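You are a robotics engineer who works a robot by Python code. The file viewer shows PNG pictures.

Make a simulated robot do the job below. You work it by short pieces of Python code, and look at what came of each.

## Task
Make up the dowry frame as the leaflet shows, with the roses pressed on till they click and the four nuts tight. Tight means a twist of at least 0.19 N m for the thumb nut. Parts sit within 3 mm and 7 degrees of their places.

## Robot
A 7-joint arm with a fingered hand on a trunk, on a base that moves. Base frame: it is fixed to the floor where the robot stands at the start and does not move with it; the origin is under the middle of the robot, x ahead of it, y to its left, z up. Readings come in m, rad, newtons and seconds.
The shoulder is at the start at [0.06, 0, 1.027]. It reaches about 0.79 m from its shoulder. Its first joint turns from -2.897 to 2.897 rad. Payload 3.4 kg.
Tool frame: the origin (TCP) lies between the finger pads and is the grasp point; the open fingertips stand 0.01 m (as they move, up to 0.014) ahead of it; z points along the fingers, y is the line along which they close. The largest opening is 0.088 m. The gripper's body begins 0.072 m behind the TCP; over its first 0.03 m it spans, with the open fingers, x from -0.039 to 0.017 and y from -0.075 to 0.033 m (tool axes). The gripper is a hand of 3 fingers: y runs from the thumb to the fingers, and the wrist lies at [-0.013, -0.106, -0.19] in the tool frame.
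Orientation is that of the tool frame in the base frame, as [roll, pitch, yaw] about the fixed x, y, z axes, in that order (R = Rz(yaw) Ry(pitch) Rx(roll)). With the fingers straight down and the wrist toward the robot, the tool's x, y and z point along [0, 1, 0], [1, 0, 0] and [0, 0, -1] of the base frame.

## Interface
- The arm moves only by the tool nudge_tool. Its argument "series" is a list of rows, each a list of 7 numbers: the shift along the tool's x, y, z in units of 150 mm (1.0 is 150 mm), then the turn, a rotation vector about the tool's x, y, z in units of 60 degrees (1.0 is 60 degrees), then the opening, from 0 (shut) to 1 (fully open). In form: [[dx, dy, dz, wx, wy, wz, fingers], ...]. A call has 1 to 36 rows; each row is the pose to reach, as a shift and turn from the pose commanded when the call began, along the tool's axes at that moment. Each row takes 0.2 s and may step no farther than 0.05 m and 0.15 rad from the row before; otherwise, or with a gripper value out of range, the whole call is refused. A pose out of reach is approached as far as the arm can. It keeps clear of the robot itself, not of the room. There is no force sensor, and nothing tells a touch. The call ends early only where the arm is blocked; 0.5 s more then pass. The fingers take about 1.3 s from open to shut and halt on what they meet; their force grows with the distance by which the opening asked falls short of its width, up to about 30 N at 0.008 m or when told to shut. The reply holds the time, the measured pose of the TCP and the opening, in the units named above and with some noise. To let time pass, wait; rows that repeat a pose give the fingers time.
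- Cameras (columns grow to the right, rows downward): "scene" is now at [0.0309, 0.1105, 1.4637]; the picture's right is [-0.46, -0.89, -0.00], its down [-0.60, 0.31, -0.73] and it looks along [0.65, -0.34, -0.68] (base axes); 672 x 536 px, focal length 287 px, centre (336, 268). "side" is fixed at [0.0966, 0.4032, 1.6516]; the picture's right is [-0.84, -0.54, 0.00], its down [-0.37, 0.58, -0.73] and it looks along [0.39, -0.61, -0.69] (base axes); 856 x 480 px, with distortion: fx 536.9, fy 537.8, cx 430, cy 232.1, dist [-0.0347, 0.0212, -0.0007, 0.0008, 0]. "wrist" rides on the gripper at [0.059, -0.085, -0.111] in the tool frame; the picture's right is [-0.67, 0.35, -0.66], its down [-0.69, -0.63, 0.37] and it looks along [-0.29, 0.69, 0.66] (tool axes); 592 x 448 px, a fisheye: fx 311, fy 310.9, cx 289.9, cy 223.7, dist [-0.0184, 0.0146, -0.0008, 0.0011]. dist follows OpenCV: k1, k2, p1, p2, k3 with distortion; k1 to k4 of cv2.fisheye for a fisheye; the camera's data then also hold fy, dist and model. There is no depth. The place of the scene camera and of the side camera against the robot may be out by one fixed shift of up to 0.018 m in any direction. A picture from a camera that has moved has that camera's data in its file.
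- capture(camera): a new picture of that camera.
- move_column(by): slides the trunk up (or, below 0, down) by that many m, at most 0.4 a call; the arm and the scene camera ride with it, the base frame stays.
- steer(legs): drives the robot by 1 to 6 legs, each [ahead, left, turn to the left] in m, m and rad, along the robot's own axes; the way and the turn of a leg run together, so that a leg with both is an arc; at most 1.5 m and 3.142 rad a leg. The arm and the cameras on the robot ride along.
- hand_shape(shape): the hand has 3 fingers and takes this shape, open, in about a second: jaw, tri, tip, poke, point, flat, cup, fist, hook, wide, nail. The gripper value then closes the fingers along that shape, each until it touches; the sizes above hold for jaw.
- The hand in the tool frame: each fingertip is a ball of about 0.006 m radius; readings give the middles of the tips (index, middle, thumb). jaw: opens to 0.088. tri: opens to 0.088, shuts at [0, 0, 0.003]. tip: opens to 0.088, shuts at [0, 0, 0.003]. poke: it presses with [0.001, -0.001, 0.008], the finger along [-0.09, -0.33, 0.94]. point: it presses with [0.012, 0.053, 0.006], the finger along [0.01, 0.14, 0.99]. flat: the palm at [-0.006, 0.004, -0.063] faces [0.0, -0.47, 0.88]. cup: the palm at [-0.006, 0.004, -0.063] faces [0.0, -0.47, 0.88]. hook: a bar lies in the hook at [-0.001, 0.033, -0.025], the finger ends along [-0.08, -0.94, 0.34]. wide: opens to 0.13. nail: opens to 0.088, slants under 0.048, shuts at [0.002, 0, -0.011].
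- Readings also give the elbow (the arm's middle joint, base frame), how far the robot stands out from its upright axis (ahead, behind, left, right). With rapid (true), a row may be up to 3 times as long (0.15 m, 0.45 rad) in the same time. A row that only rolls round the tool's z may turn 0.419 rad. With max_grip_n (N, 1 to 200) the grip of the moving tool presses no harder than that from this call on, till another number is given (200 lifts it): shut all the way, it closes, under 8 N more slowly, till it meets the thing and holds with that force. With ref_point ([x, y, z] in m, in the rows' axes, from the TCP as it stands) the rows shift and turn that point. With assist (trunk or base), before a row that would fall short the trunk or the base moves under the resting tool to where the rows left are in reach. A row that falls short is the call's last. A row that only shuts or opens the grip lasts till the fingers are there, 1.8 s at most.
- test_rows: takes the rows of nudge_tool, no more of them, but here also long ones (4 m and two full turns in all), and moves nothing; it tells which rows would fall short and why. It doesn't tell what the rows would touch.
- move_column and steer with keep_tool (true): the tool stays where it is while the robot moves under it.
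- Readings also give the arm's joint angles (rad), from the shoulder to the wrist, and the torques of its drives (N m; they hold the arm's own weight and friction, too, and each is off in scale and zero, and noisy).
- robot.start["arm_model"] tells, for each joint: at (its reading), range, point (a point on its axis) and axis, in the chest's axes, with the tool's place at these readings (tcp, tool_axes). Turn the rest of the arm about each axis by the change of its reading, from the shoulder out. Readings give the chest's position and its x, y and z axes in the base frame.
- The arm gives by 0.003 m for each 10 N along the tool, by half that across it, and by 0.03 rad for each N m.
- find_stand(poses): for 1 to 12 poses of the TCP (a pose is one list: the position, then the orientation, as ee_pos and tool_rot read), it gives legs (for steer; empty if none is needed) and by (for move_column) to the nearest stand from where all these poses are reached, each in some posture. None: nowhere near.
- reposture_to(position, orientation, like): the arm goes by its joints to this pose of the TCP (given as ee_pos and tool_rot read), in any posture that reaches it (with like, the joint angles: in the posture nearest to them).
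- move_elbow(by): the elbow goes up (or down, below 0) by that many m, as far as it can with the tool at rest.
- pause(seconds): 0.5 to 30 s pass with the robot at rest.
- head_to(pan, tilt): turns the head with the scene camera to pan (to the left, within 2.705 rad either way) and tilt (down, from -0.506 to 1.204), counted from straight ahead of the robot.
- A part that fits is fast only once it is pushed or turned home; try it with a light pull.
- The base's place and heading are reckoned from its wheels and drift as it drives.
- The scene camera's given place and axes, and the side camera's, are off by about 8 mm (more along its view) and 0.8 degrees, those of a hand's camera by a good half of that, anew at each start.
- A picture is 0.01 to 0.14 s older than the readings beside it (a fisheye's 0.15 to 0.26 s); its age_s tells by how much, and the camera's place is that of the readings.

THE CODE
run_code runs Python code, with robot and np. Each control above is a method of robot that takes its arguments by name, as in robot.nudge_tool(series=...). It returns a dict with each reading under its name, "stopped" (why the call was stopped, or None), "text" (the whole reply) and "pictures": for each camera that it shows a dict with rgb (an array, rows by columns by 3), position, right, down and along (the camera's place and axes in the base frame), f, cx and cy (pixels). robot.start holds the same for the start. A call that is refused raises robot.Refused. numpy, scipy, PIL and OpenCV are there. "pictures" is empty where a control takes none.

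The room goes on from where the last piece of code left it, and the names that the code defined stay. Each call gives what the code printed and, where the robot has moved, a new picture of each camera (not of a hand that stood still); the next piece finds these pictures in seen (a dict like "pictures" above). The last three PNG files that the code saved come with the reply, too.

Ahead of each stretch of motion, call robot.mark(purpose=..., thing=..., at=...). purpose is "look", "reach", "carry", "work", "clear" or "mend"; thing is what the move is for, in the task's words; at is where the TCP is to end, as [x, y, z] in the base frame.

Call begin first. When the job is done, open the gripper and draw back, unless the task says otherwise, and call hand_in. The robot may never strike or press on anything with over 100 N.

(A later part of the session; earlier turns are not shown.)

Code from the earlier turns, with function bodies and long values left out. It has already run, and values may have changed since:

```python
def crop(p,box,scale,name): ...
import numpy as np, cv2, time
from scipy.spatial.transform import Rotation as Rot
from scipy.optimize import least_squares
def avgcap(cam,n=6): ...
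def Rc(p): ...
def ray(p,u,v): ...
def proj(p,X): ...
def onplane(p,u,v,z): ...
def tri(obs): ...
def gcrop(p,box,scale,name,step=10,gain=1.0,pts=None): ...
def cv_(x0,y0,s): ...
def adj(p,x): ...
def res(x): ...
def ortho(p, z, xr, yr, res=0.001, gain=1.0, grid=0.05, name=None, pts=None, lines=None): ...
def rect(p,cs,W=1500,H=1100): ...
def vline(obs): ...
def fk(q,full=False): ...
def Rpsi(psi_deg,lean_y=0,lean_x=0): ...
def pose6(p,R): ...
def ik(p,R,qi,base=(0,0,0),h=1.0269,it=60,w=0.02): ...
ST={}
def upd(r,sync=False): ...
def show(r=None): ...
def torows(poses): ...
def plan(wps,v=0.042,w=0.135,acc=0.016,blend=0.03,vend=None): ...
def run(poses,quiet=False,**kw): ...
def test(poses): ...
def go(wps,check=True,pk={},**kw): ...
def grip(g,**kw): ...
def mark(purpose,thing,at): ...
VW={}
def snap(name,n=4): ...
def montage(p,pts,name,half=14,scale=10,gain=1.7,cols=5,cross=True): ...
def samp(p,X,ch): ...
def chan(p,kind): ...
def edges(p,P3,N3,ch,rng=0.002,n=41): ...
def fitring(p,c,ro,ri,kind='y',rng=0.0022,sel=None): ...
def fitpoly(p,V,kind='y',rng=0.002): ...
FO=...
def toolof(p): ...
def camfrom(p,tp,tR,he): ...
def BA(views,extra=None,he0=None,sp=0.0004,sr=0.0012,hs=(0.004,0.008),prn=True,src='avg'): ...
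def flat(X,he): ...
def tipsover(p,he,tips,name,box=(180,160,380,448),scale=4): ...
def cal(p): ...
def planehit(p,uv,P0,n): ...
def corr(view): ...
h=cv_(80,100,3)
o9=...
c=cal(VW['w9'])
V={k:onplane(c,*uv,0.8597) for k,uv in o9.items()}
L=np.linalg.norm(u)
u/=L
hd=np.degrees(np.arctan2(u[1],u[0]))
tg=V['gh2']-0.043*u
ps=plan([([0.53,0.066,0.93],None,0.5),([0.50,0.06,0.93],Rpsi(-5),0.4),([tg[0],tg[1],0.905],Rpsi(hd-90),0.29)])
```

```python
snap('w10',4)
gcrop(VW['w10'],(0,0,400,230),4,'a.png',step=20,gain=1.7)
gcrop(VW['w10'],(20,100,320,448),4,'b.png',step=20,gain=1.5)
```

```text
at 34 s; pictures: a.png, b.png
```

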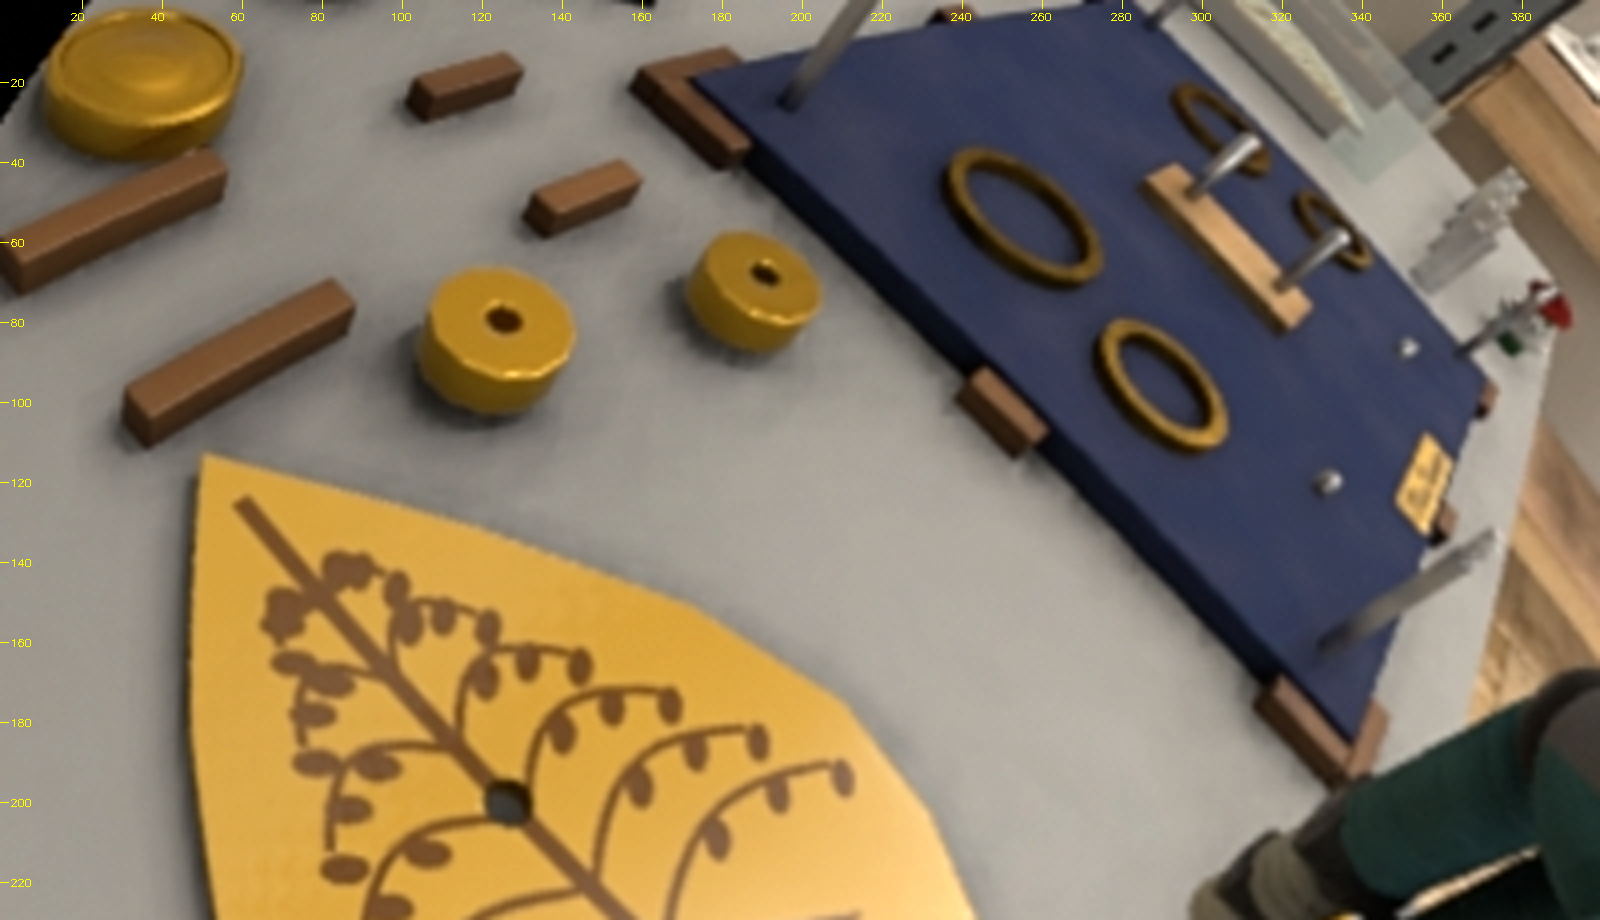

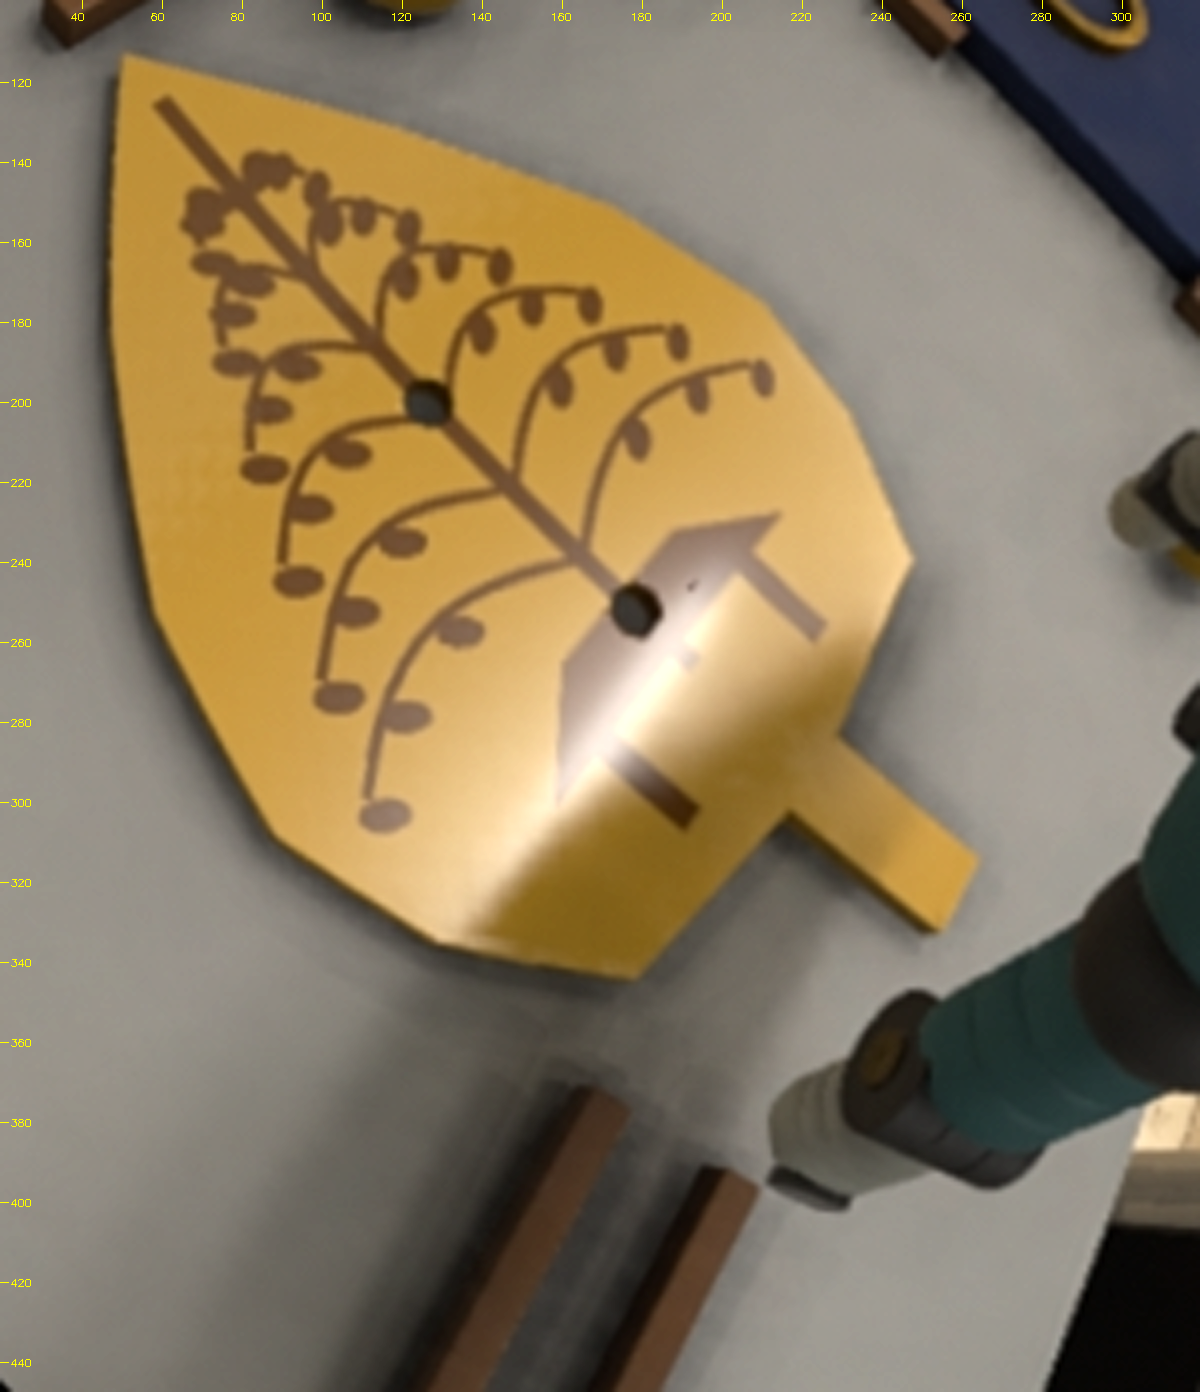

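```python
a4=cv_(0,0,4); b4=cv_(20,100,4)
o10={k:b4(*v) for k,v in dict(gtip=(122,53),gh1=(428,402),gh2=(636,609),gv1R=(914,560),gv2R=(848,409),gv3R=(766,303),gv4R=(609,204),gnR=(836,734),gsR=(979,858),gsL=(942,929),gnL=(790,809),gv1L=(637,978),gv2L=(434,941),gv3L=(275,835),gv4L=(155,610),grR=(783,512)).items()}
FO['w10']={k+'_2':v for k,v in o10.items()}; FO['w9']={k+'_2':v for k,v in o9.items()}
FO['w10'].update({k:a4(*v) for k,v in dict(N2=(504,319),N3=(765,273),stL=(1329,479),stR=(1409,346),pBt=(1251,143),pFt=(1343,237),pd1=(1144,181),pd2=(1176,163),pd3=(1311,306),pd4=(1289,330),np1=(1395,499),np2=(1427,432),np3=(1452,460),np4=(1426,537),FLt=(1491,538),rLb=(1025,213),rLs=(1163,382)).items()})
p=cal(VW['w10']);o=FO['w10']
for k in('rLs','rLb'):
    cc_,ro,ri,e=fitring(p,onplane(p,*o[k],0.871),*( (0.020,0.0153) if k[-1]=='s' else (0.024,0.0192)),kind='R',rng=0.003); o[k]=tuple(proj(p,cc_))
# strip end corners (top face) seen in both
FO['w10'].update(s2c=b4(590,1084),s2d=b4(630,1110),s1c=b4(722,1166),s1d=b4(760,1188))
def flat2(X,he):
    r=list(flat(X,he)); z=np.array([X[k][2] for k in X if k.endswith('_2')]); r+=list((z-z.mean())/0.0003); return np.array(r)
for k in('gv2L','gv2R','gv3L'): FO['w4'].pop(k,None)
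HE3,XP,CM=BA(['w1','w2','w3','w4','w5','w9','w10'],flat2,he0=np.array([0,0,.0015,0,0,0]),sr=0.004,sp=0.0007)
for k,x in XP.items(): print(k,np.round(x,4),end='; ')
for v in CM: print('\n',v,{k:np.round(proj(CM[v],XP[k])-FO[v][k],1).tolist() for k in FO[v] if k in XP and np.abs(proj(CM[v],XP[k])-FO[v][k]).max()>0.7})
print(np.linalg.norm(XP['gtip_2']-(XP['gsL_2']+XP['gsR_2'])/2),np.linalg.norm(XP['gh1_2']-XP['gh2_2']),np.linalg.norm(XP['pFt']-XP['pBt']),np.linalg.norm(XP['FLt']-XP['BLt']))
```

```text
he [ -2.79   5.8    1.45   0.47  -1.45 -11.83] sd [0.57 0.67 4.   2.18 2.23 3.36] rms 0.86
w1 [ 0.25 -0.14  0.24 -0.42 -1.14 -0.36]
w2 [ 0.05 -0.06 -2.01  0.41 -0.54  1.68]
w3 [ -1.3   -0.07   0.31  -0.13  -2.5  -12.83]
w4 [ 1.24 -0.32 -1.9  -0.15  1.24  0.52]
w5 [ 0.01  0.31  0.93 -3.69  0.8   1.26]
w9 [-0.23  0.1   0.14 -0.47 -0.54  0.14]
w10 [-0.07  0.18  0.1  -1.28 -1.13  3.06]
BLt [ 0.6354 -0.1201  0.9172]; FLt [ 0.4539 -0.1077  0.9165]; N1 [0.5969 0.1939 0.8679]; N2 [ 0.6196 -0.0041  0.8679]; N3 [ 0.6    -0.0596  0.868 ]; N4 [ 0.4396 -0.0302  0.8678]; gh1 [0.5649 0.0907 0.8633]; gh1_2 [0.5623 0.0556 0.8601]; gh2 [0.525  0.0968 0.8663]; gh2_2 [0.5224 0.0596 0.8599]; gnL [0.4933 0.1094 0.8688]; gnL_2 [0.4897 0.0705 0.8602]; gnR [0.4911 0.0955 0.8674]; gnR_2 [0.4881 0.0564 0.86  ]; grL [0.524  0.1285 0.8659]; grR [0.5135 0.0702 0.8642]; grR_2 [0.512  0.0315 0.8602]; gsL [0.4649 0.1146 0.869 ]; gsL_2 [0.4604 0.0733 0.8604]; gsR [0.4626 0.0998 0.8688]; gsR_2 [0.4589 0.0596 0.8601]; gtip [0.6341 0.0792 0.8601]; gtip_2 [0.6338 0.0477 0.86  ]; gv1L [0.5048 0.1425 0.8683]; gv1L_2 [0.4985 0.1029 0.8603]; gv1R [0.4916 0.0638 0.8611]; gv1R_2 [0.4897 0.0224 0.86  ]; gv2L_2 [0.5226 0.1131 0.8601]; gv2R_2 [0.5111 0.0079 0.86  ]; gv3L_2 [0.5451 0.1139 0.8601]; mFL [0.4188 0.2358 0.8519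]; np1 [ 0.4471 -0.1994  0.8658]; np2 [ 0.4428 -0.2593  0.866 ]; np3 [ 0.4288 -0.2586  0.8658]; np4 [ 0.4328 -0.1985  0.8657]; pBt [ 0.5556 -0.2368  0.8992]; pFt [ 0.5154 -0.234   0.8993]; pd1 [ 0.5686 -0.2234  0.8705]; pd2 [ 0.5668 -0.2518  0.8707]; pd3 [ 0.5027 -0.2473  0.8705]; pd4 [ 0.5046 -0.2194  0.8704]; rLb [ 0.5791 -0.1524  0.8701]; rLs [ 0.5241 -0.1367  0.8701]; rRb [ 0.5676 -0.3234  0.8701]; rh1 [ 0.7278 -0.2309  0.8516]; rh2 [ 0.7216 -0.1911  0.8577]; rtip [ 0.7249 -0.2671  0.8518]; s1a [0.4794 0.206  0.8599]; s1b [0.4843 0.2067 0.8589]; s2a [0.4995 0.2049 0.8596]; s2b [0.5044 0.2043 0.8596]; stL [ 0.4724 -0.1647  0.8704]; stR [ 0.4634 -0.2969  0.8706]; 
 w1 {'BLt': [-0.8, 0.2]}

 w2 {}

 w3 {'FLt': [1.0, 0.2], 'gsL': [-0.8, -0.5], 'grL': [-0.2, -1.2], 'grR': [-0.9, -0.0]}

 w4 {}

 w5 {}

 w9 {}

 w10 {'gv2R_2': [0.3, 1.0], 'pBt': [-0.1, -0.8], 'np3': [-0.0, 0.9]}
0.17511673229700736 0.0401059381473274 0.04030663468709687 0.18191804354526825
at 34 s; pictures: none, as the robot has not moved
```

```python
HE=HE3.copy(); XP1=dict(XP)
u=XP['gtip_2']-(XP['gsL_2']+XP['gsR_2'])/2; u[2]=0; u/=np.linalg.norm(u); v=np.cross([0,0,1],u); hd=np.degrees(np.arctan2(u[1],u[0]))
GM={k[:-2]:np.array([(x-XP['gh2_2'])@u,(x-XP['gh2_2'])@v,0]) for k,x in XP.items() if k.endswith('_2')}; print({k:np.round(x[:2]*1e3,1).tolist() for k,x in GM.items()})
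c=cal(VW['w10']); dp=ST['pc']-c['tp']; print(dp)
tg=XP['gh2_2']-0.0425*u; tg[2]=0.866
mark('mend','gold leaf',tg)
go([(tg+dp,Rpsi(hd-90),0.29)],pk=dict(v=0.008))
r=upd(robot.pause(seconds=0.5)); show(); snap('w11',2)
gcrop(VW['w11'],(150,150,400,380),5,'a.png',step=20,gain=1.7)
```

```text
{'gh1': [40.1, 0.2], 'gh2': [0.0, 0.0], 'gnL': [-33.7, 7.3], 'gnR': [-33.8, -6.9], 'grR': [-7.4, -29.1], 'gsL': [-63.2, 6.9], 'gsR': [-63.1, -6.8], 'gtip': [112.0, 0.1], 'gv1L': [-28.4, 40.4], 'gv1R': [-28.6, -40.5], 'gv2L': [-5.5, 53.2], 'gv2R': [-5.7, -52.6], 'gv3L': [16.7, 56.4]}
[-0.00155123 -0.000598   -0.00155437]
t 37.0 stop None p [0.4786, 0.0634, 0.8653] err mm [-0.  -0.2  0.9] deg [ 0.08 -0.07 -0.11] gap 0.0332 tips [[0.001, 0.0191, -0.0101], [-0.007, -0.0036, -0.0387], [0.0012, -0.0246, -0.0106]]
   q [-0.141, 0.246, 0.389, 2.222, -0.679, 1.185, 2.567] tau [0.23, -6.17, 0.32, -3.36, -0.35, 0.28, 0.0] base [0.1316, 0.04, -0.069] chest z 1.0274
t 37.7 stop None p [0.4788, 0.0632, 0.8654] err mm [ 0.2 -0.4  1. ] deg [ 0.08 -0.07 -0.11] gap 0.0253 tips [[0.0016, 0.0179, -0.01], [-0.0074, -0.0031, -0.0402], [0.0013, -0.0197, -0.0117]]
   q [-0.141, 0.246, 0.389, 2.222, -0.679, 1.185, 2.567] tau [-0.12, -6.69, 0.65, -3.27, -0.27, 0.36, 0.03] base [0.1316, 0.04, -0.069] chest z 1.0274
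at 38 s; pictures: scene, wrist, side, a.png
```

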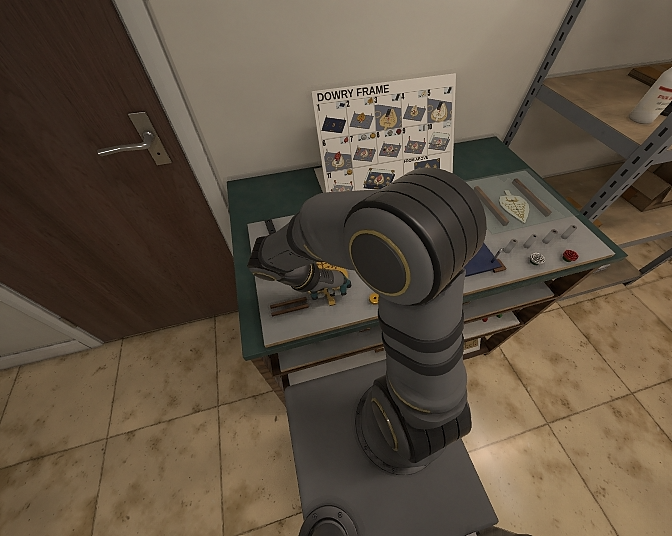

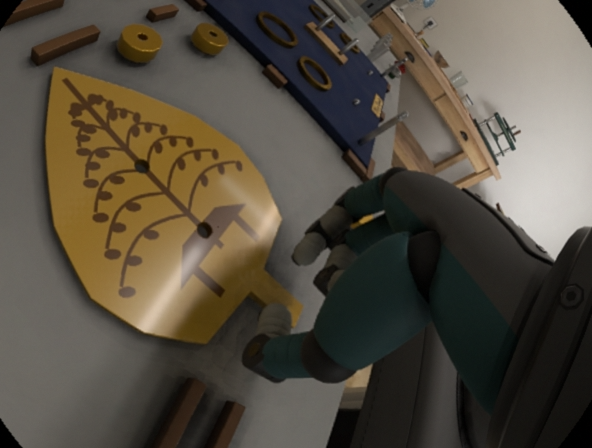

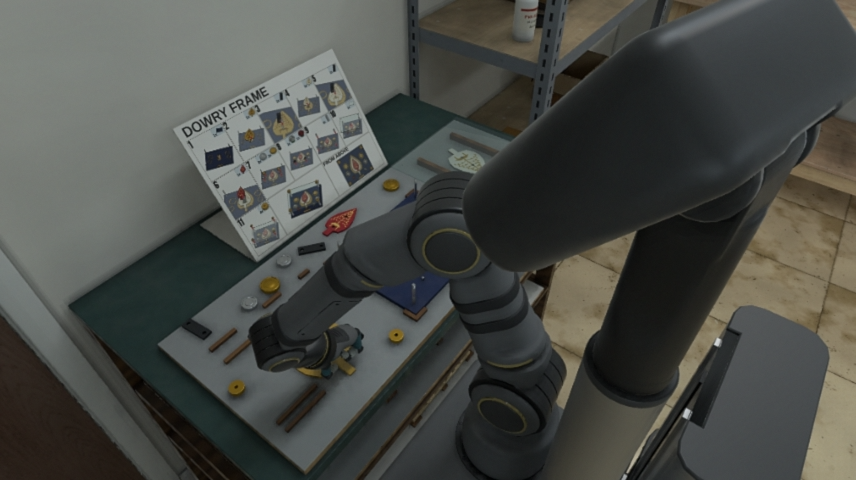

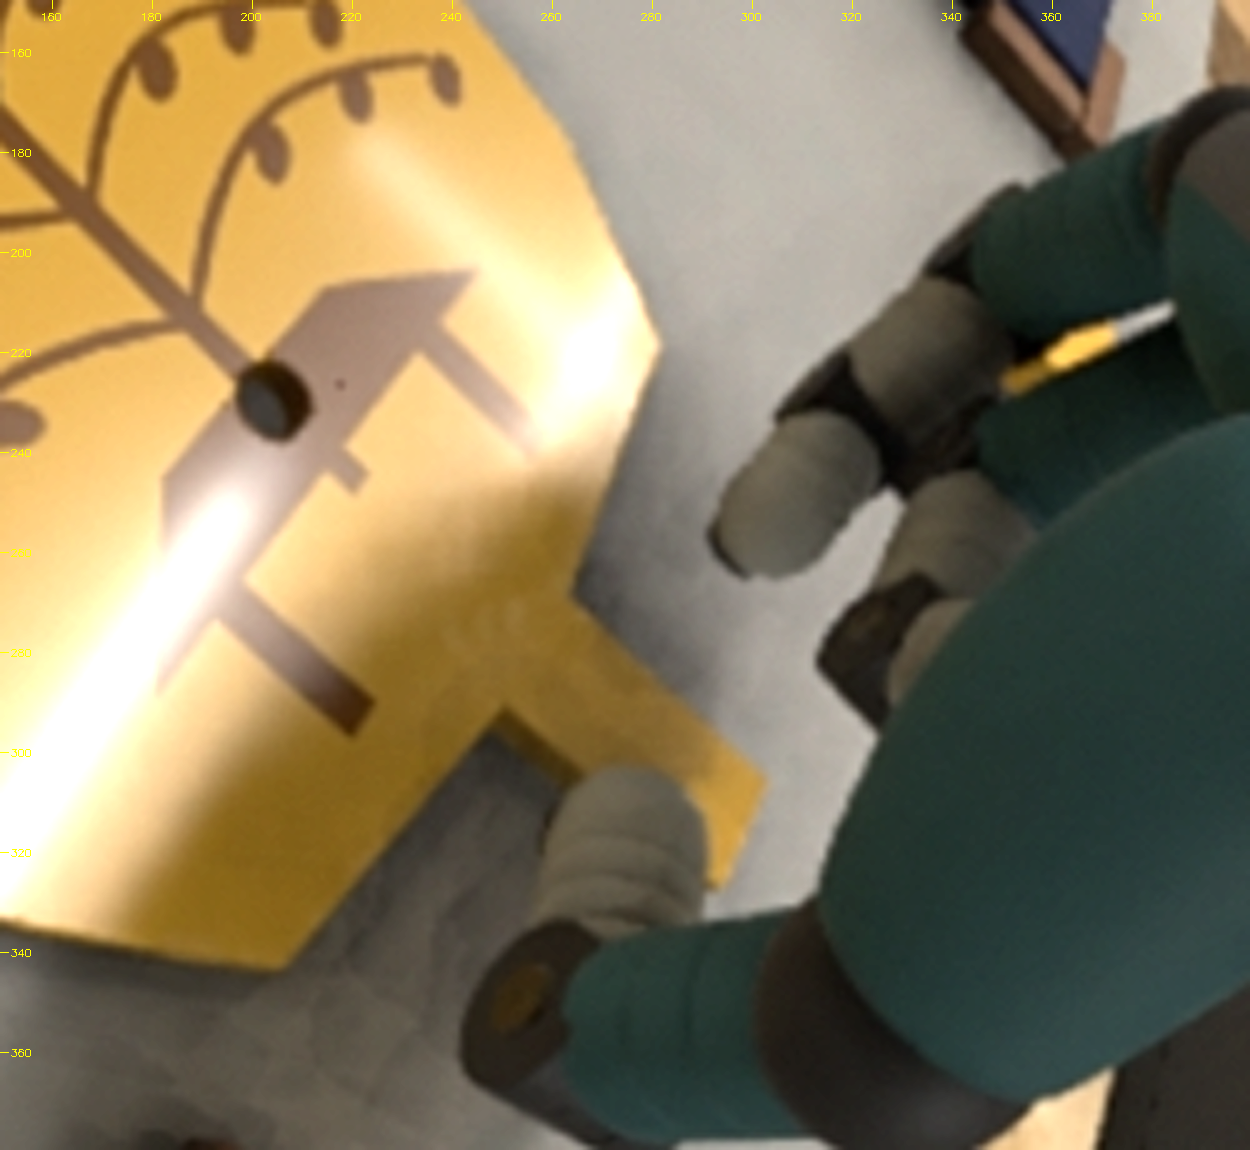

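```python
k5=cv_(150,150,5); c=cal(VW['w11'])
V={k:onplane(c,*k5(*uv),0.860) for k,uv in dict(gh2=(274,401),gnR=(572,596),gnL=(504,708),gsR=(767,778),gv1R=(662,346),gv1L=(283,969)).items()}
T_={k:(x-c['tp'])@c['tR'] for k,x in V.items()}; print({k:np.round(x*1e3,1).tolist() for k,x in T_.items()})
ct=camfrom(VW['w11'],np.zeros(3),np.eye(3),HE)
for nm,uv in dict(thJ=(540,1010),thT=(630,840),inT=(775,510),inJ=(850,420)).items(): print(nm,np.round(planehit(ct,k5(*uv),np.array([0.0013,0,0]),np.array([1.,0,0]))*1e3,1))
dp=ST['pc']-c['tp']; yc=(T_['gnR'][1]+T_['gnL'][1])/2+0.0008; xc=T_['gnR'][0]-0.0105
tg=c['tp']+c['tR']@np.array([xc,yc,0]); tg[2]=0.8515; print(xc,yc)
go([(tg+dp,None,None)],pk=dict(v=0.006))
```

```text
{'gh2': [42.9, -0.4, 6.0], 'gnR': [8.6, 7.0, 5.9], 'gnL': [8.9, -7.8, 6.0], 'gsR': [-20.6, 6.7, 5.9], 'gv1R': [14.1, 40.3, 5.9], 'gv1L': [14.2, -40.9, 6.0]}
thJ [  1.3 -37.1 -11.3]
thT [  1.3 -20.7 -12.2]
inT [ 1.3 19.3 -9.9]
inJ [  1.3  29.7 -15.8]
-0.0019178371043771878 0.00039448134315796604
t 38.8 stop None p [0.4769, 0.0632, 0.851] err mm [ 0.2 -0.2  1. ] deg [ 0.08 -0.07 -0.11] gap 0.0255 tips [[0.002, 0.0187, -0.0104], [-0.0065, -0.0029, -0.0392], [0.0013, -0.0188, -0.0108]]
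   q [-0.152, 0.283, 0.382, 2.234, -0.702, 1.154, 2.608] tau [-0.11, -6.42, 0.35, -3.42, -0.34, 0.3, 0.0] base [0.1316, 0.04, -0.069] chest z 1.0274
at 39 s; pictures: scene, wrist, side
```

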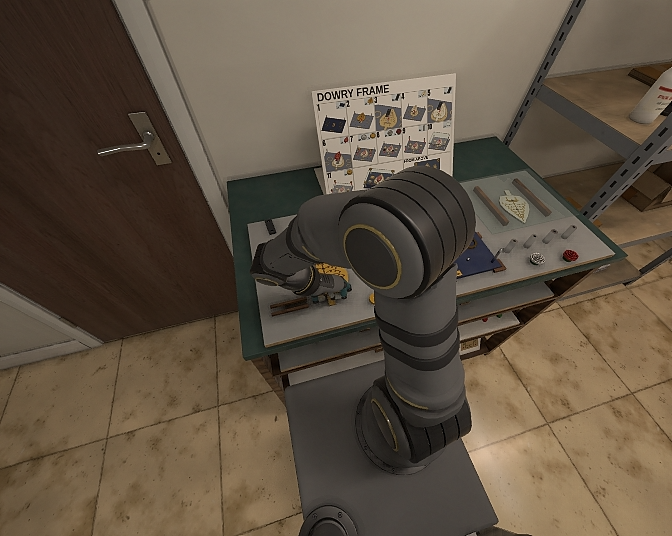

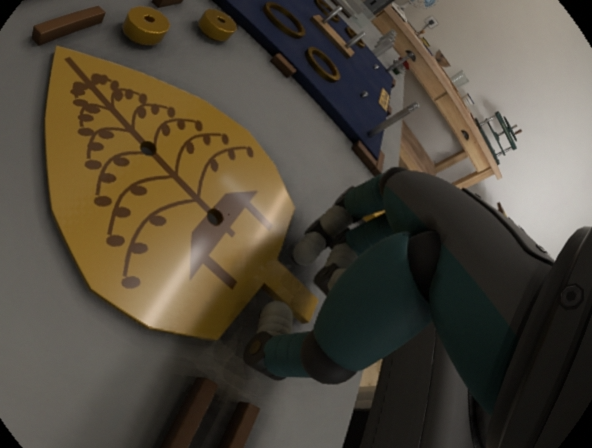

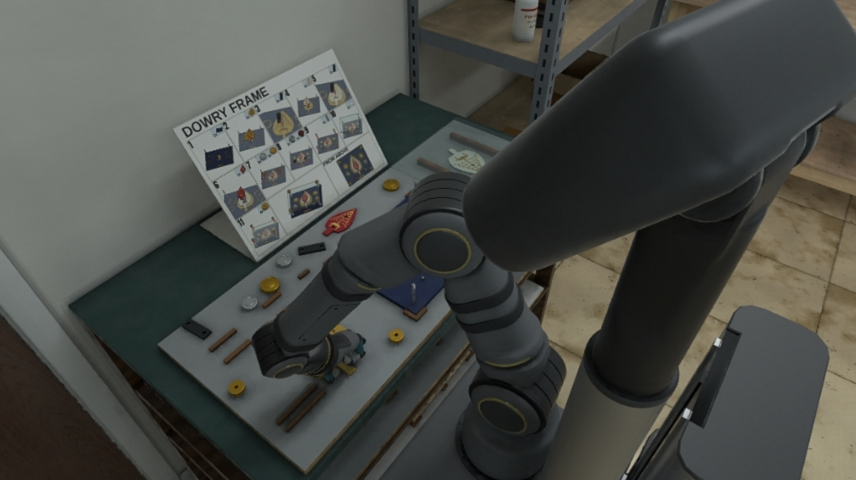

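```python
def force(r,r0):
    """force on the tool (base frame) from the change of the drive torques"""
    q=np.array(r['joint angles']); p,R,pts,axs=fk(q,True); A=np.array(r['chest axes']).T
    J=np.cross(axs,p-pts); d=np.array(r['joint torques'])-np.array(r0['joint torques']); W=1/np.array([.4,.5,.35,.2,.06,.06,.04])
    F=np.linalg.lstsq(np.r_[J*W[:,None],np.eye(3)/8],np.r_[-d*W,np.zeros(3)],rcond=None)[0]
    return A@F
r0=ST['r']
for i in range(4):
    r=run([(ST['pc']+[0,0,-0.001],ST['Rc'],ST['g'])],quiet=True); F=force(r,r0); print(r['ee_pos'],np.round(F,1),r['fingertips'])
    if F[2]>2: break
```

```text
[0.4772, 0.0634, 0.851] [ 0.6 -0.1  1. ] [[0.0021, 0.0193, -0.0105], [-0.0065, -0.0029, -0.0392], [0.0013, -0.0188, -0.0108]]
[0.4774, 0.0634, 0.8507] [-0.6 -0.6  1.9] [[0.0021, 0.0193, -0.0105], [-0.0065, -0.0029, -0.0392], [0.0013, -0.0188, -0.0108]]
[0.4777, 0.0636, 0.8505] [-1.  -0.9  5.4] [[0.0004, 0.019, -0.0111], [-0.0065, -0.0029, -0.0392], [0.0009, -0.019, -0.012]]
at 40 s; pictures: scene, wrist, side
```

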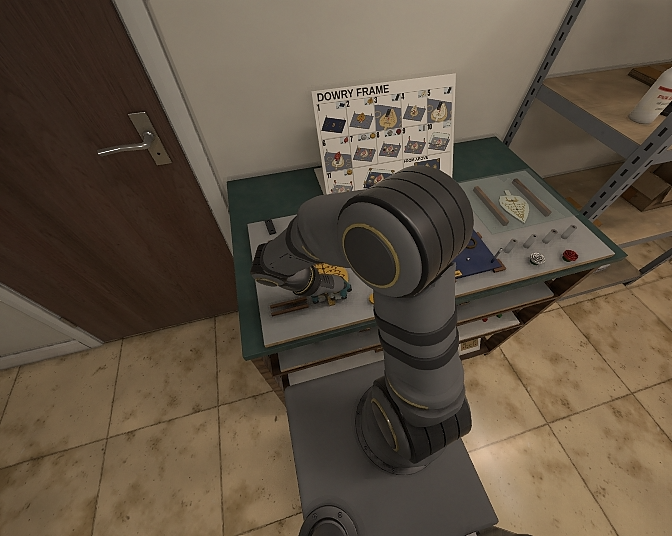

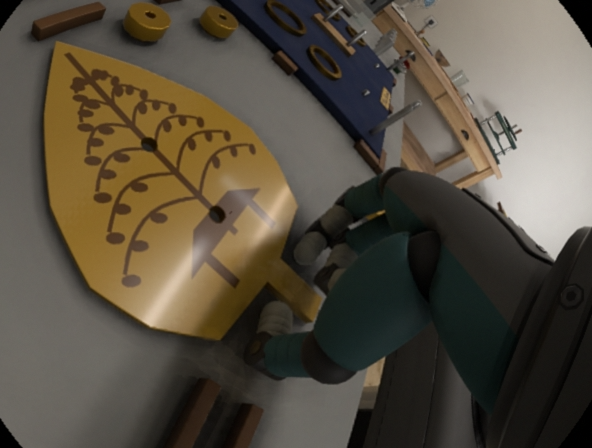

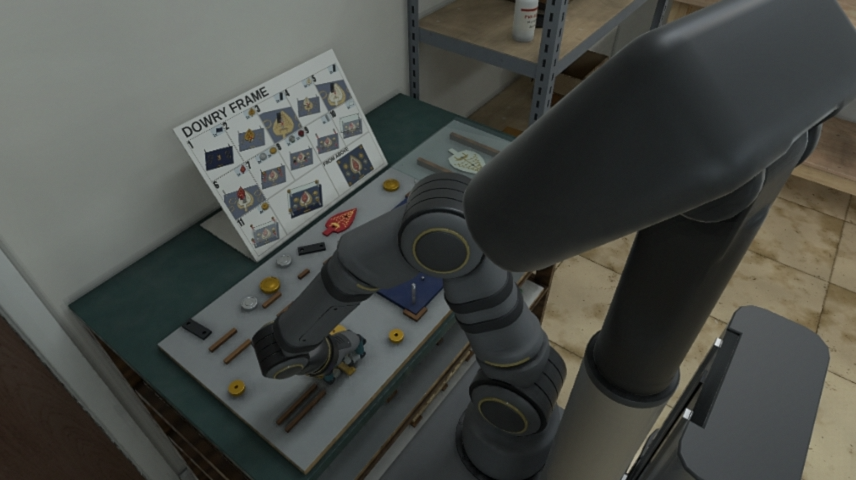

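```python
grip(0.0,max_grip_n=15); r=ST['r']; print(np.round(force(r,r0),1))
snap('w12',1)
go([(ST['pc']+[0,0,0.024],None,None)],pk=dict(v=0.005,acc=0.003)); print(np.round(force(ST['r'],r0),1))
snap('w13',2)
gcrop(VW['w12'],(150,150,400,380),4,'a.png',step=20,gain=1.7)
gcrop(VW['w13'],(150,150,400,380),4,'b.png',step=20,gain=1.7)
```

```text
t 41.0 stop None p [0.4781, 0.0631, 0.8491] err mm [ 1.4 -0.3  2.1] deg [-0.05 -0.17 -0.11] gap 0.0153 tips [[0.0019, 0.0121, -0.0114], [-0.0065, -0.0029, -0.0392], [0.0021, -0.0143, -0.0121]]
   q [-0.154, 0.29, 0.379, 2.234, -0.709, 1.152, 2.615] tau [-0.55, -5.54, 1.3, -2.16, 0.31, -0.52, -0.07] base [0.1316, 0.04, -0.069] chest z 1.0274
[ 0.7 -2.1  6.5]
t 42.6 stop None p [0.4782, 0.0621, 0.872] err mm [ 1.5 -1.3  1. ] deg [ 0.08 -0.07 -0.11] gap 0.0084 tips [[0.0054, 0.0086, -0.0106], [-0.0068, -0.0018, -0.0477], [0.002, -0.0115, -0.0123]]
   q [-0.143, 0.218, 0.386, 2.229, -0.663, 1.196, 2.548] tau [-0.18, -6.92, 0.65, -3.67, -0.25, 0.44, -0.01] base [0.1316, 0.0401, -0.069] chest z 1.0274
[ 0.8 -0.8 -2. ]
at 43 s; pictures: scene, wrist, side, a.png, b.png
```

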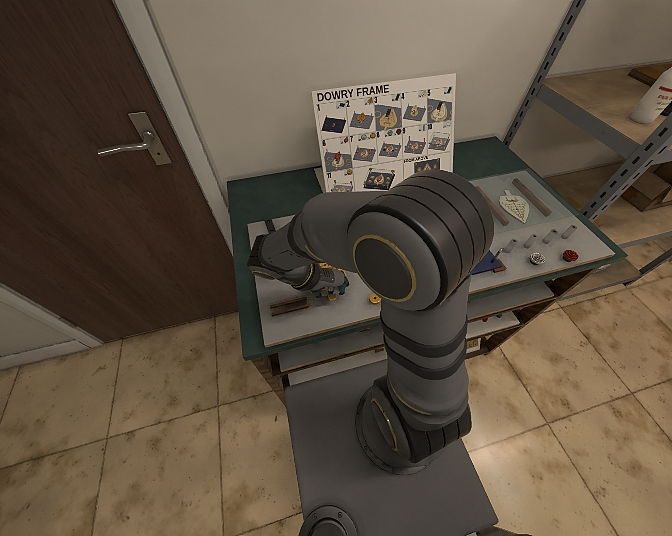

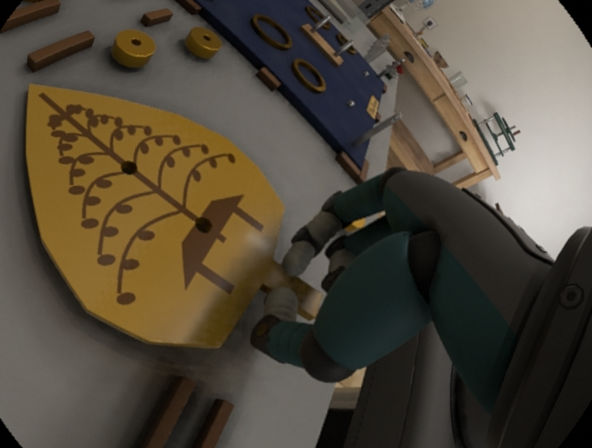

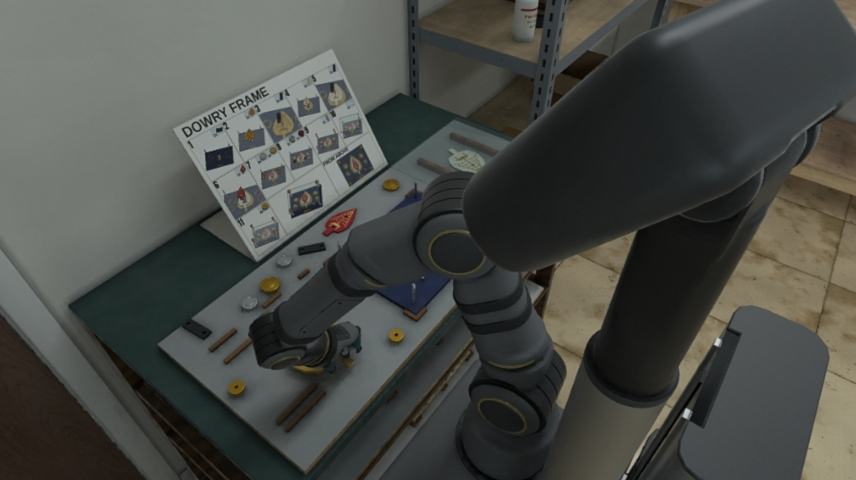

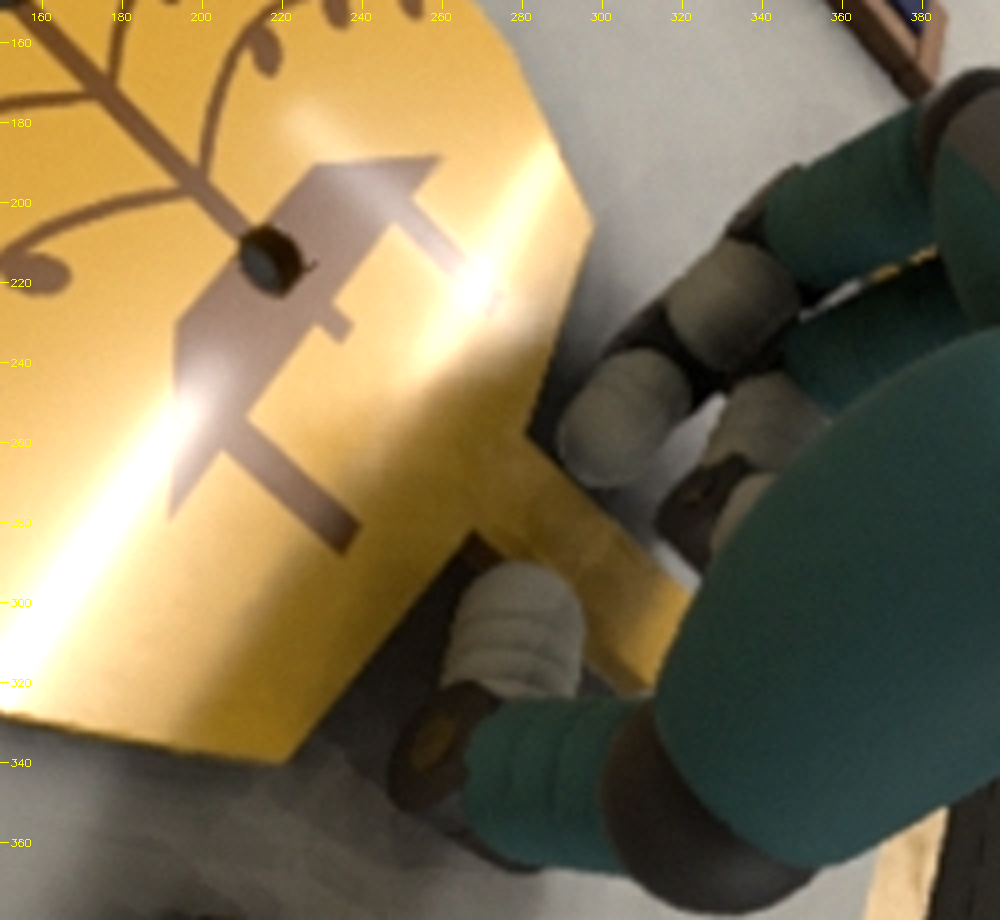

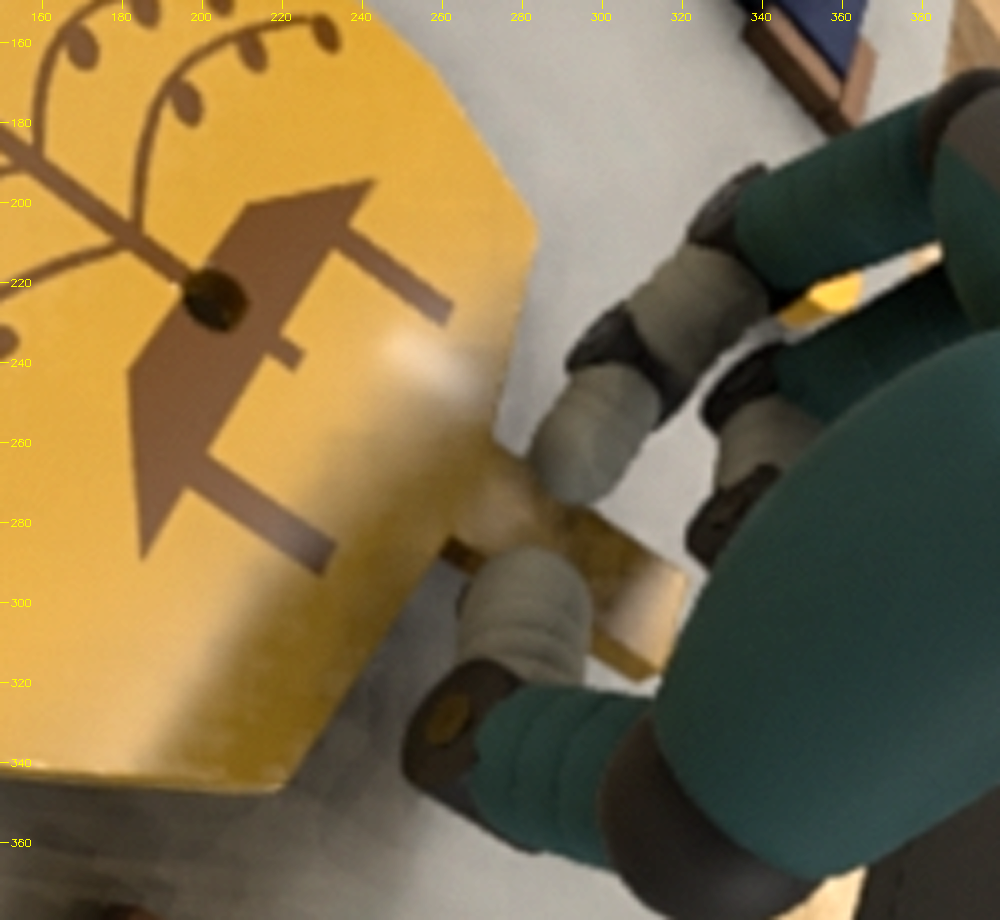

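```python
def pnp(c,M,obs,R0,t0,prior=None):
    ks=[k for k in obs if k in M]; X=np.array([M[k] for k in ks]); U=np.array([obs[k] for k in ks])
    def res(x):
        R=Rot.from_rotvec(x[3:]).as_matrix()@R0; r=((proj(c,X@R.T+t0+x[:3])-U)/0.3).ravel()
        return r if prior is None else np.r_[r,x/prior]
    s=least_squares(res,np.zeros(6),loss='soft_l1',x_scale=1e-3)
    return Rot.from_rotvec(s.x[3:]).as_matrix()@R0,t0+s.x[:3],dict(zip(ks,np.round(s.fun[:2*len(ks)].reshape(-1,2)*0.3,1).tolist()))
gcrop(VW['w13'],(0,60,340,360),4,'a.png',step=20,gain=1.4)
```

```text
at 43 s; pictures: a.png
```

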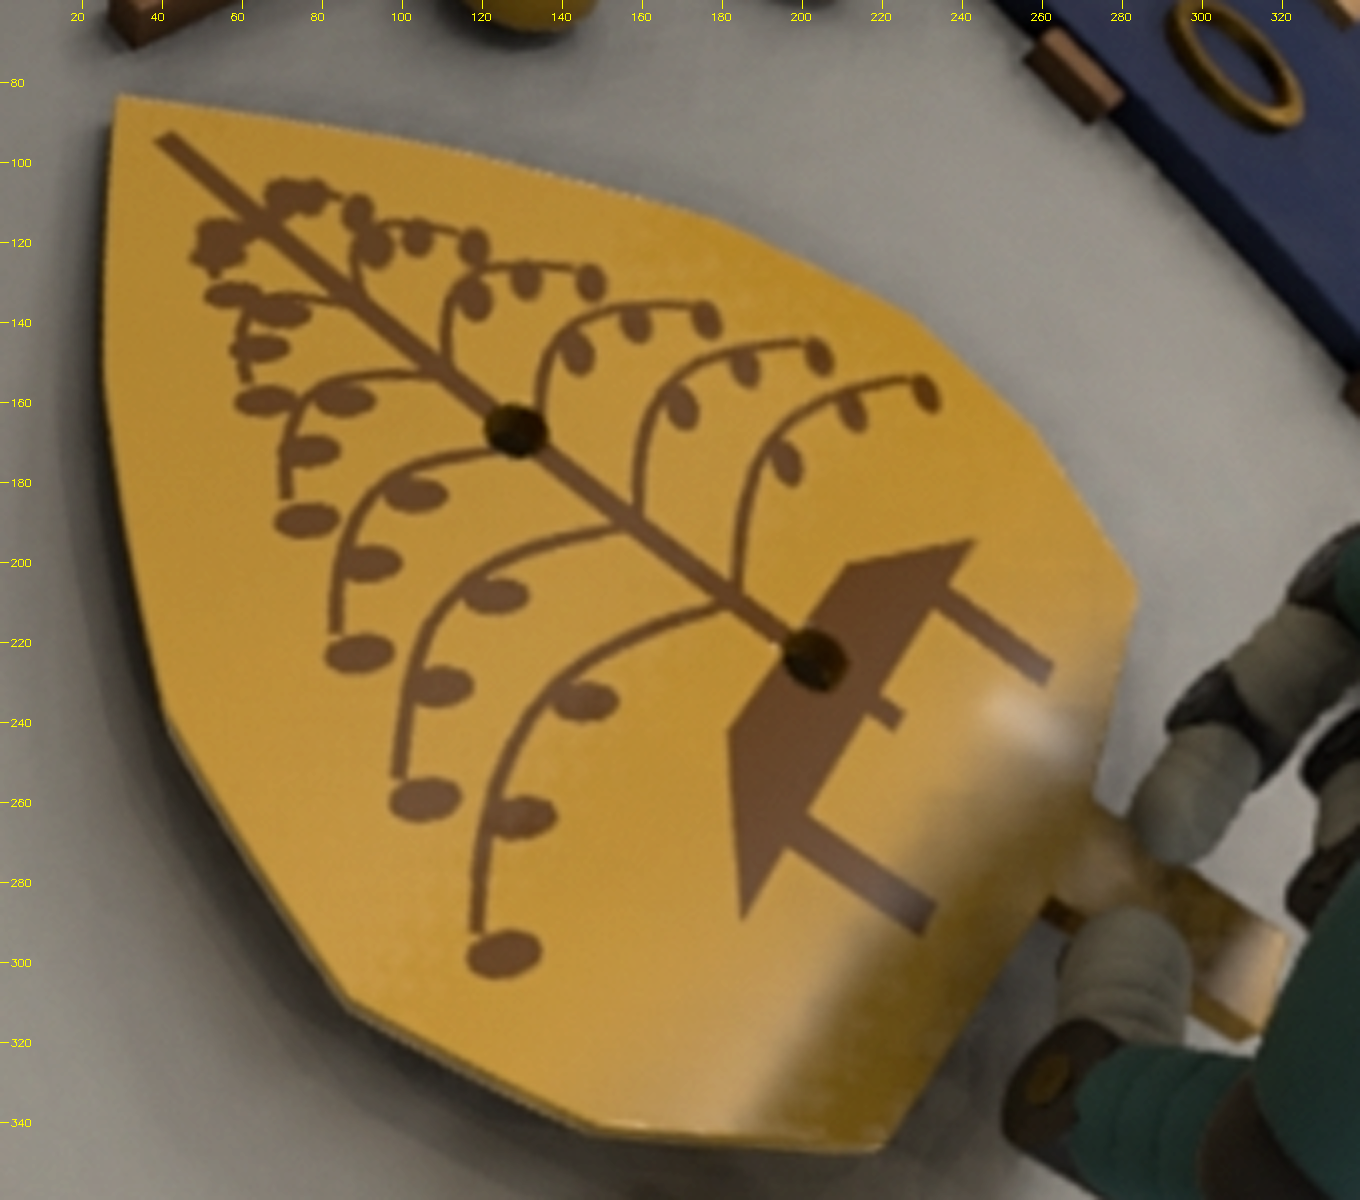

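```python
GM['grL']=GM['grR']*[1,-1,1]; GM['gv3R']=GM['gv3L']*[1,-1,1]
k4=cv_(0,60,4)
o13={k:k4(*v) for k,v in dict(gtip=(118,94),gh1=(517,431),gh2=(816,659),gv1R=(1141,592),gv2R=(1033,428),gv3R=(913,316),gnR=(1091,797),gsR=(1291,938),gnL=(1047,896),gv1L=(884,1148),gv2L=(590,1124),gv3L=(349,1000),grR=(977,538),grL=(742,923)).items()}
c=cal(VW['w13'])
Rl,tl,e=pnp(c,GM,o13,Rot.from_rotvec([0,0,-0.1]).as_matrix(),np.array([0.52,0.06,0.875])); print(e)
def rpy(R): return np.round(np.degrees(Rot.from_matrix(R).as_euler('xyz')),2)
print(rpy(Rl),tl,'tip',Rl@GM['gtip']+tl,'notch tool',(Rl@(GM['gnL']+GM['gnR'])/2+tl-c['tp'])@c['tR'])
print('L/R',Rl@GM['gv3L']+tl,Rl@GM['gv3R']+tl)
```

```text
{'gtip': [-0.3, -0.1], 'gh1': [-0.2, 0.2], 'gh2': [-0.2, 0.2], 'gv1R': [0.1, -1.1], 'gv2R': [0.3, 0.5], 'gv3R': [0.4, -0.0], 'gnR': [0.4, 0.6], 'gsR': [-0.9, -0.4], 'gnL': [0.8, 0.1], 'gv1L': [-0.2, -1.0], 'gv2L': [0.9, 0.7], 'gv3L': [-0.1, -0.4], 'grR': [-0.1, 0.2], 'grL': [-0.4, -1.4]}
[ 3.57  7.48 -1.84] [0.52368451 0.06339594 0.87567239] tip [0.6346433  0.05989818 0.86110187] notch tool [ 0.01238344 -0.00303195 -0.00793919]
L/R [0.54250479 0.11907568 0.87697998] [0.53798043 0.00665297 0.87001485]
at 43 s; pictures: none, as the robot has not moved
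```

```python
go([(ST['pc']+[0,0,0.02],None,0.0)],pk=dict(v=0.004,acc=0.003),max_grip_n=30)
snap('w14',2)
gcrop(VW['w14'],(0,60,340,380),4,'a.png',step=20,gain=1.4)
```

```text
t 44.3 stop None p [0.4787, 0.0623, 0.8914] err mm [ 2.  -1.1  0.4] deg [ 0.08 -0.07 -0.11] gap 0.0046 tips [[0.0026, 0.0093, -0.0102], [-0.0068, -0.0024, -0.0492], [0.002, -0.013, -0.01]]
   q [-0.136, 0.162, 0.387, 2.213, -0.63, 1.239, 2.491] tau [0.26, -6.77, 0.26, -3.86, -0.31, 0.46, 0.02] base [0.1316, 0.04, -0.069] chest z 1.0274
at 44 s; pictures: scene, wrist, side, a.png
```

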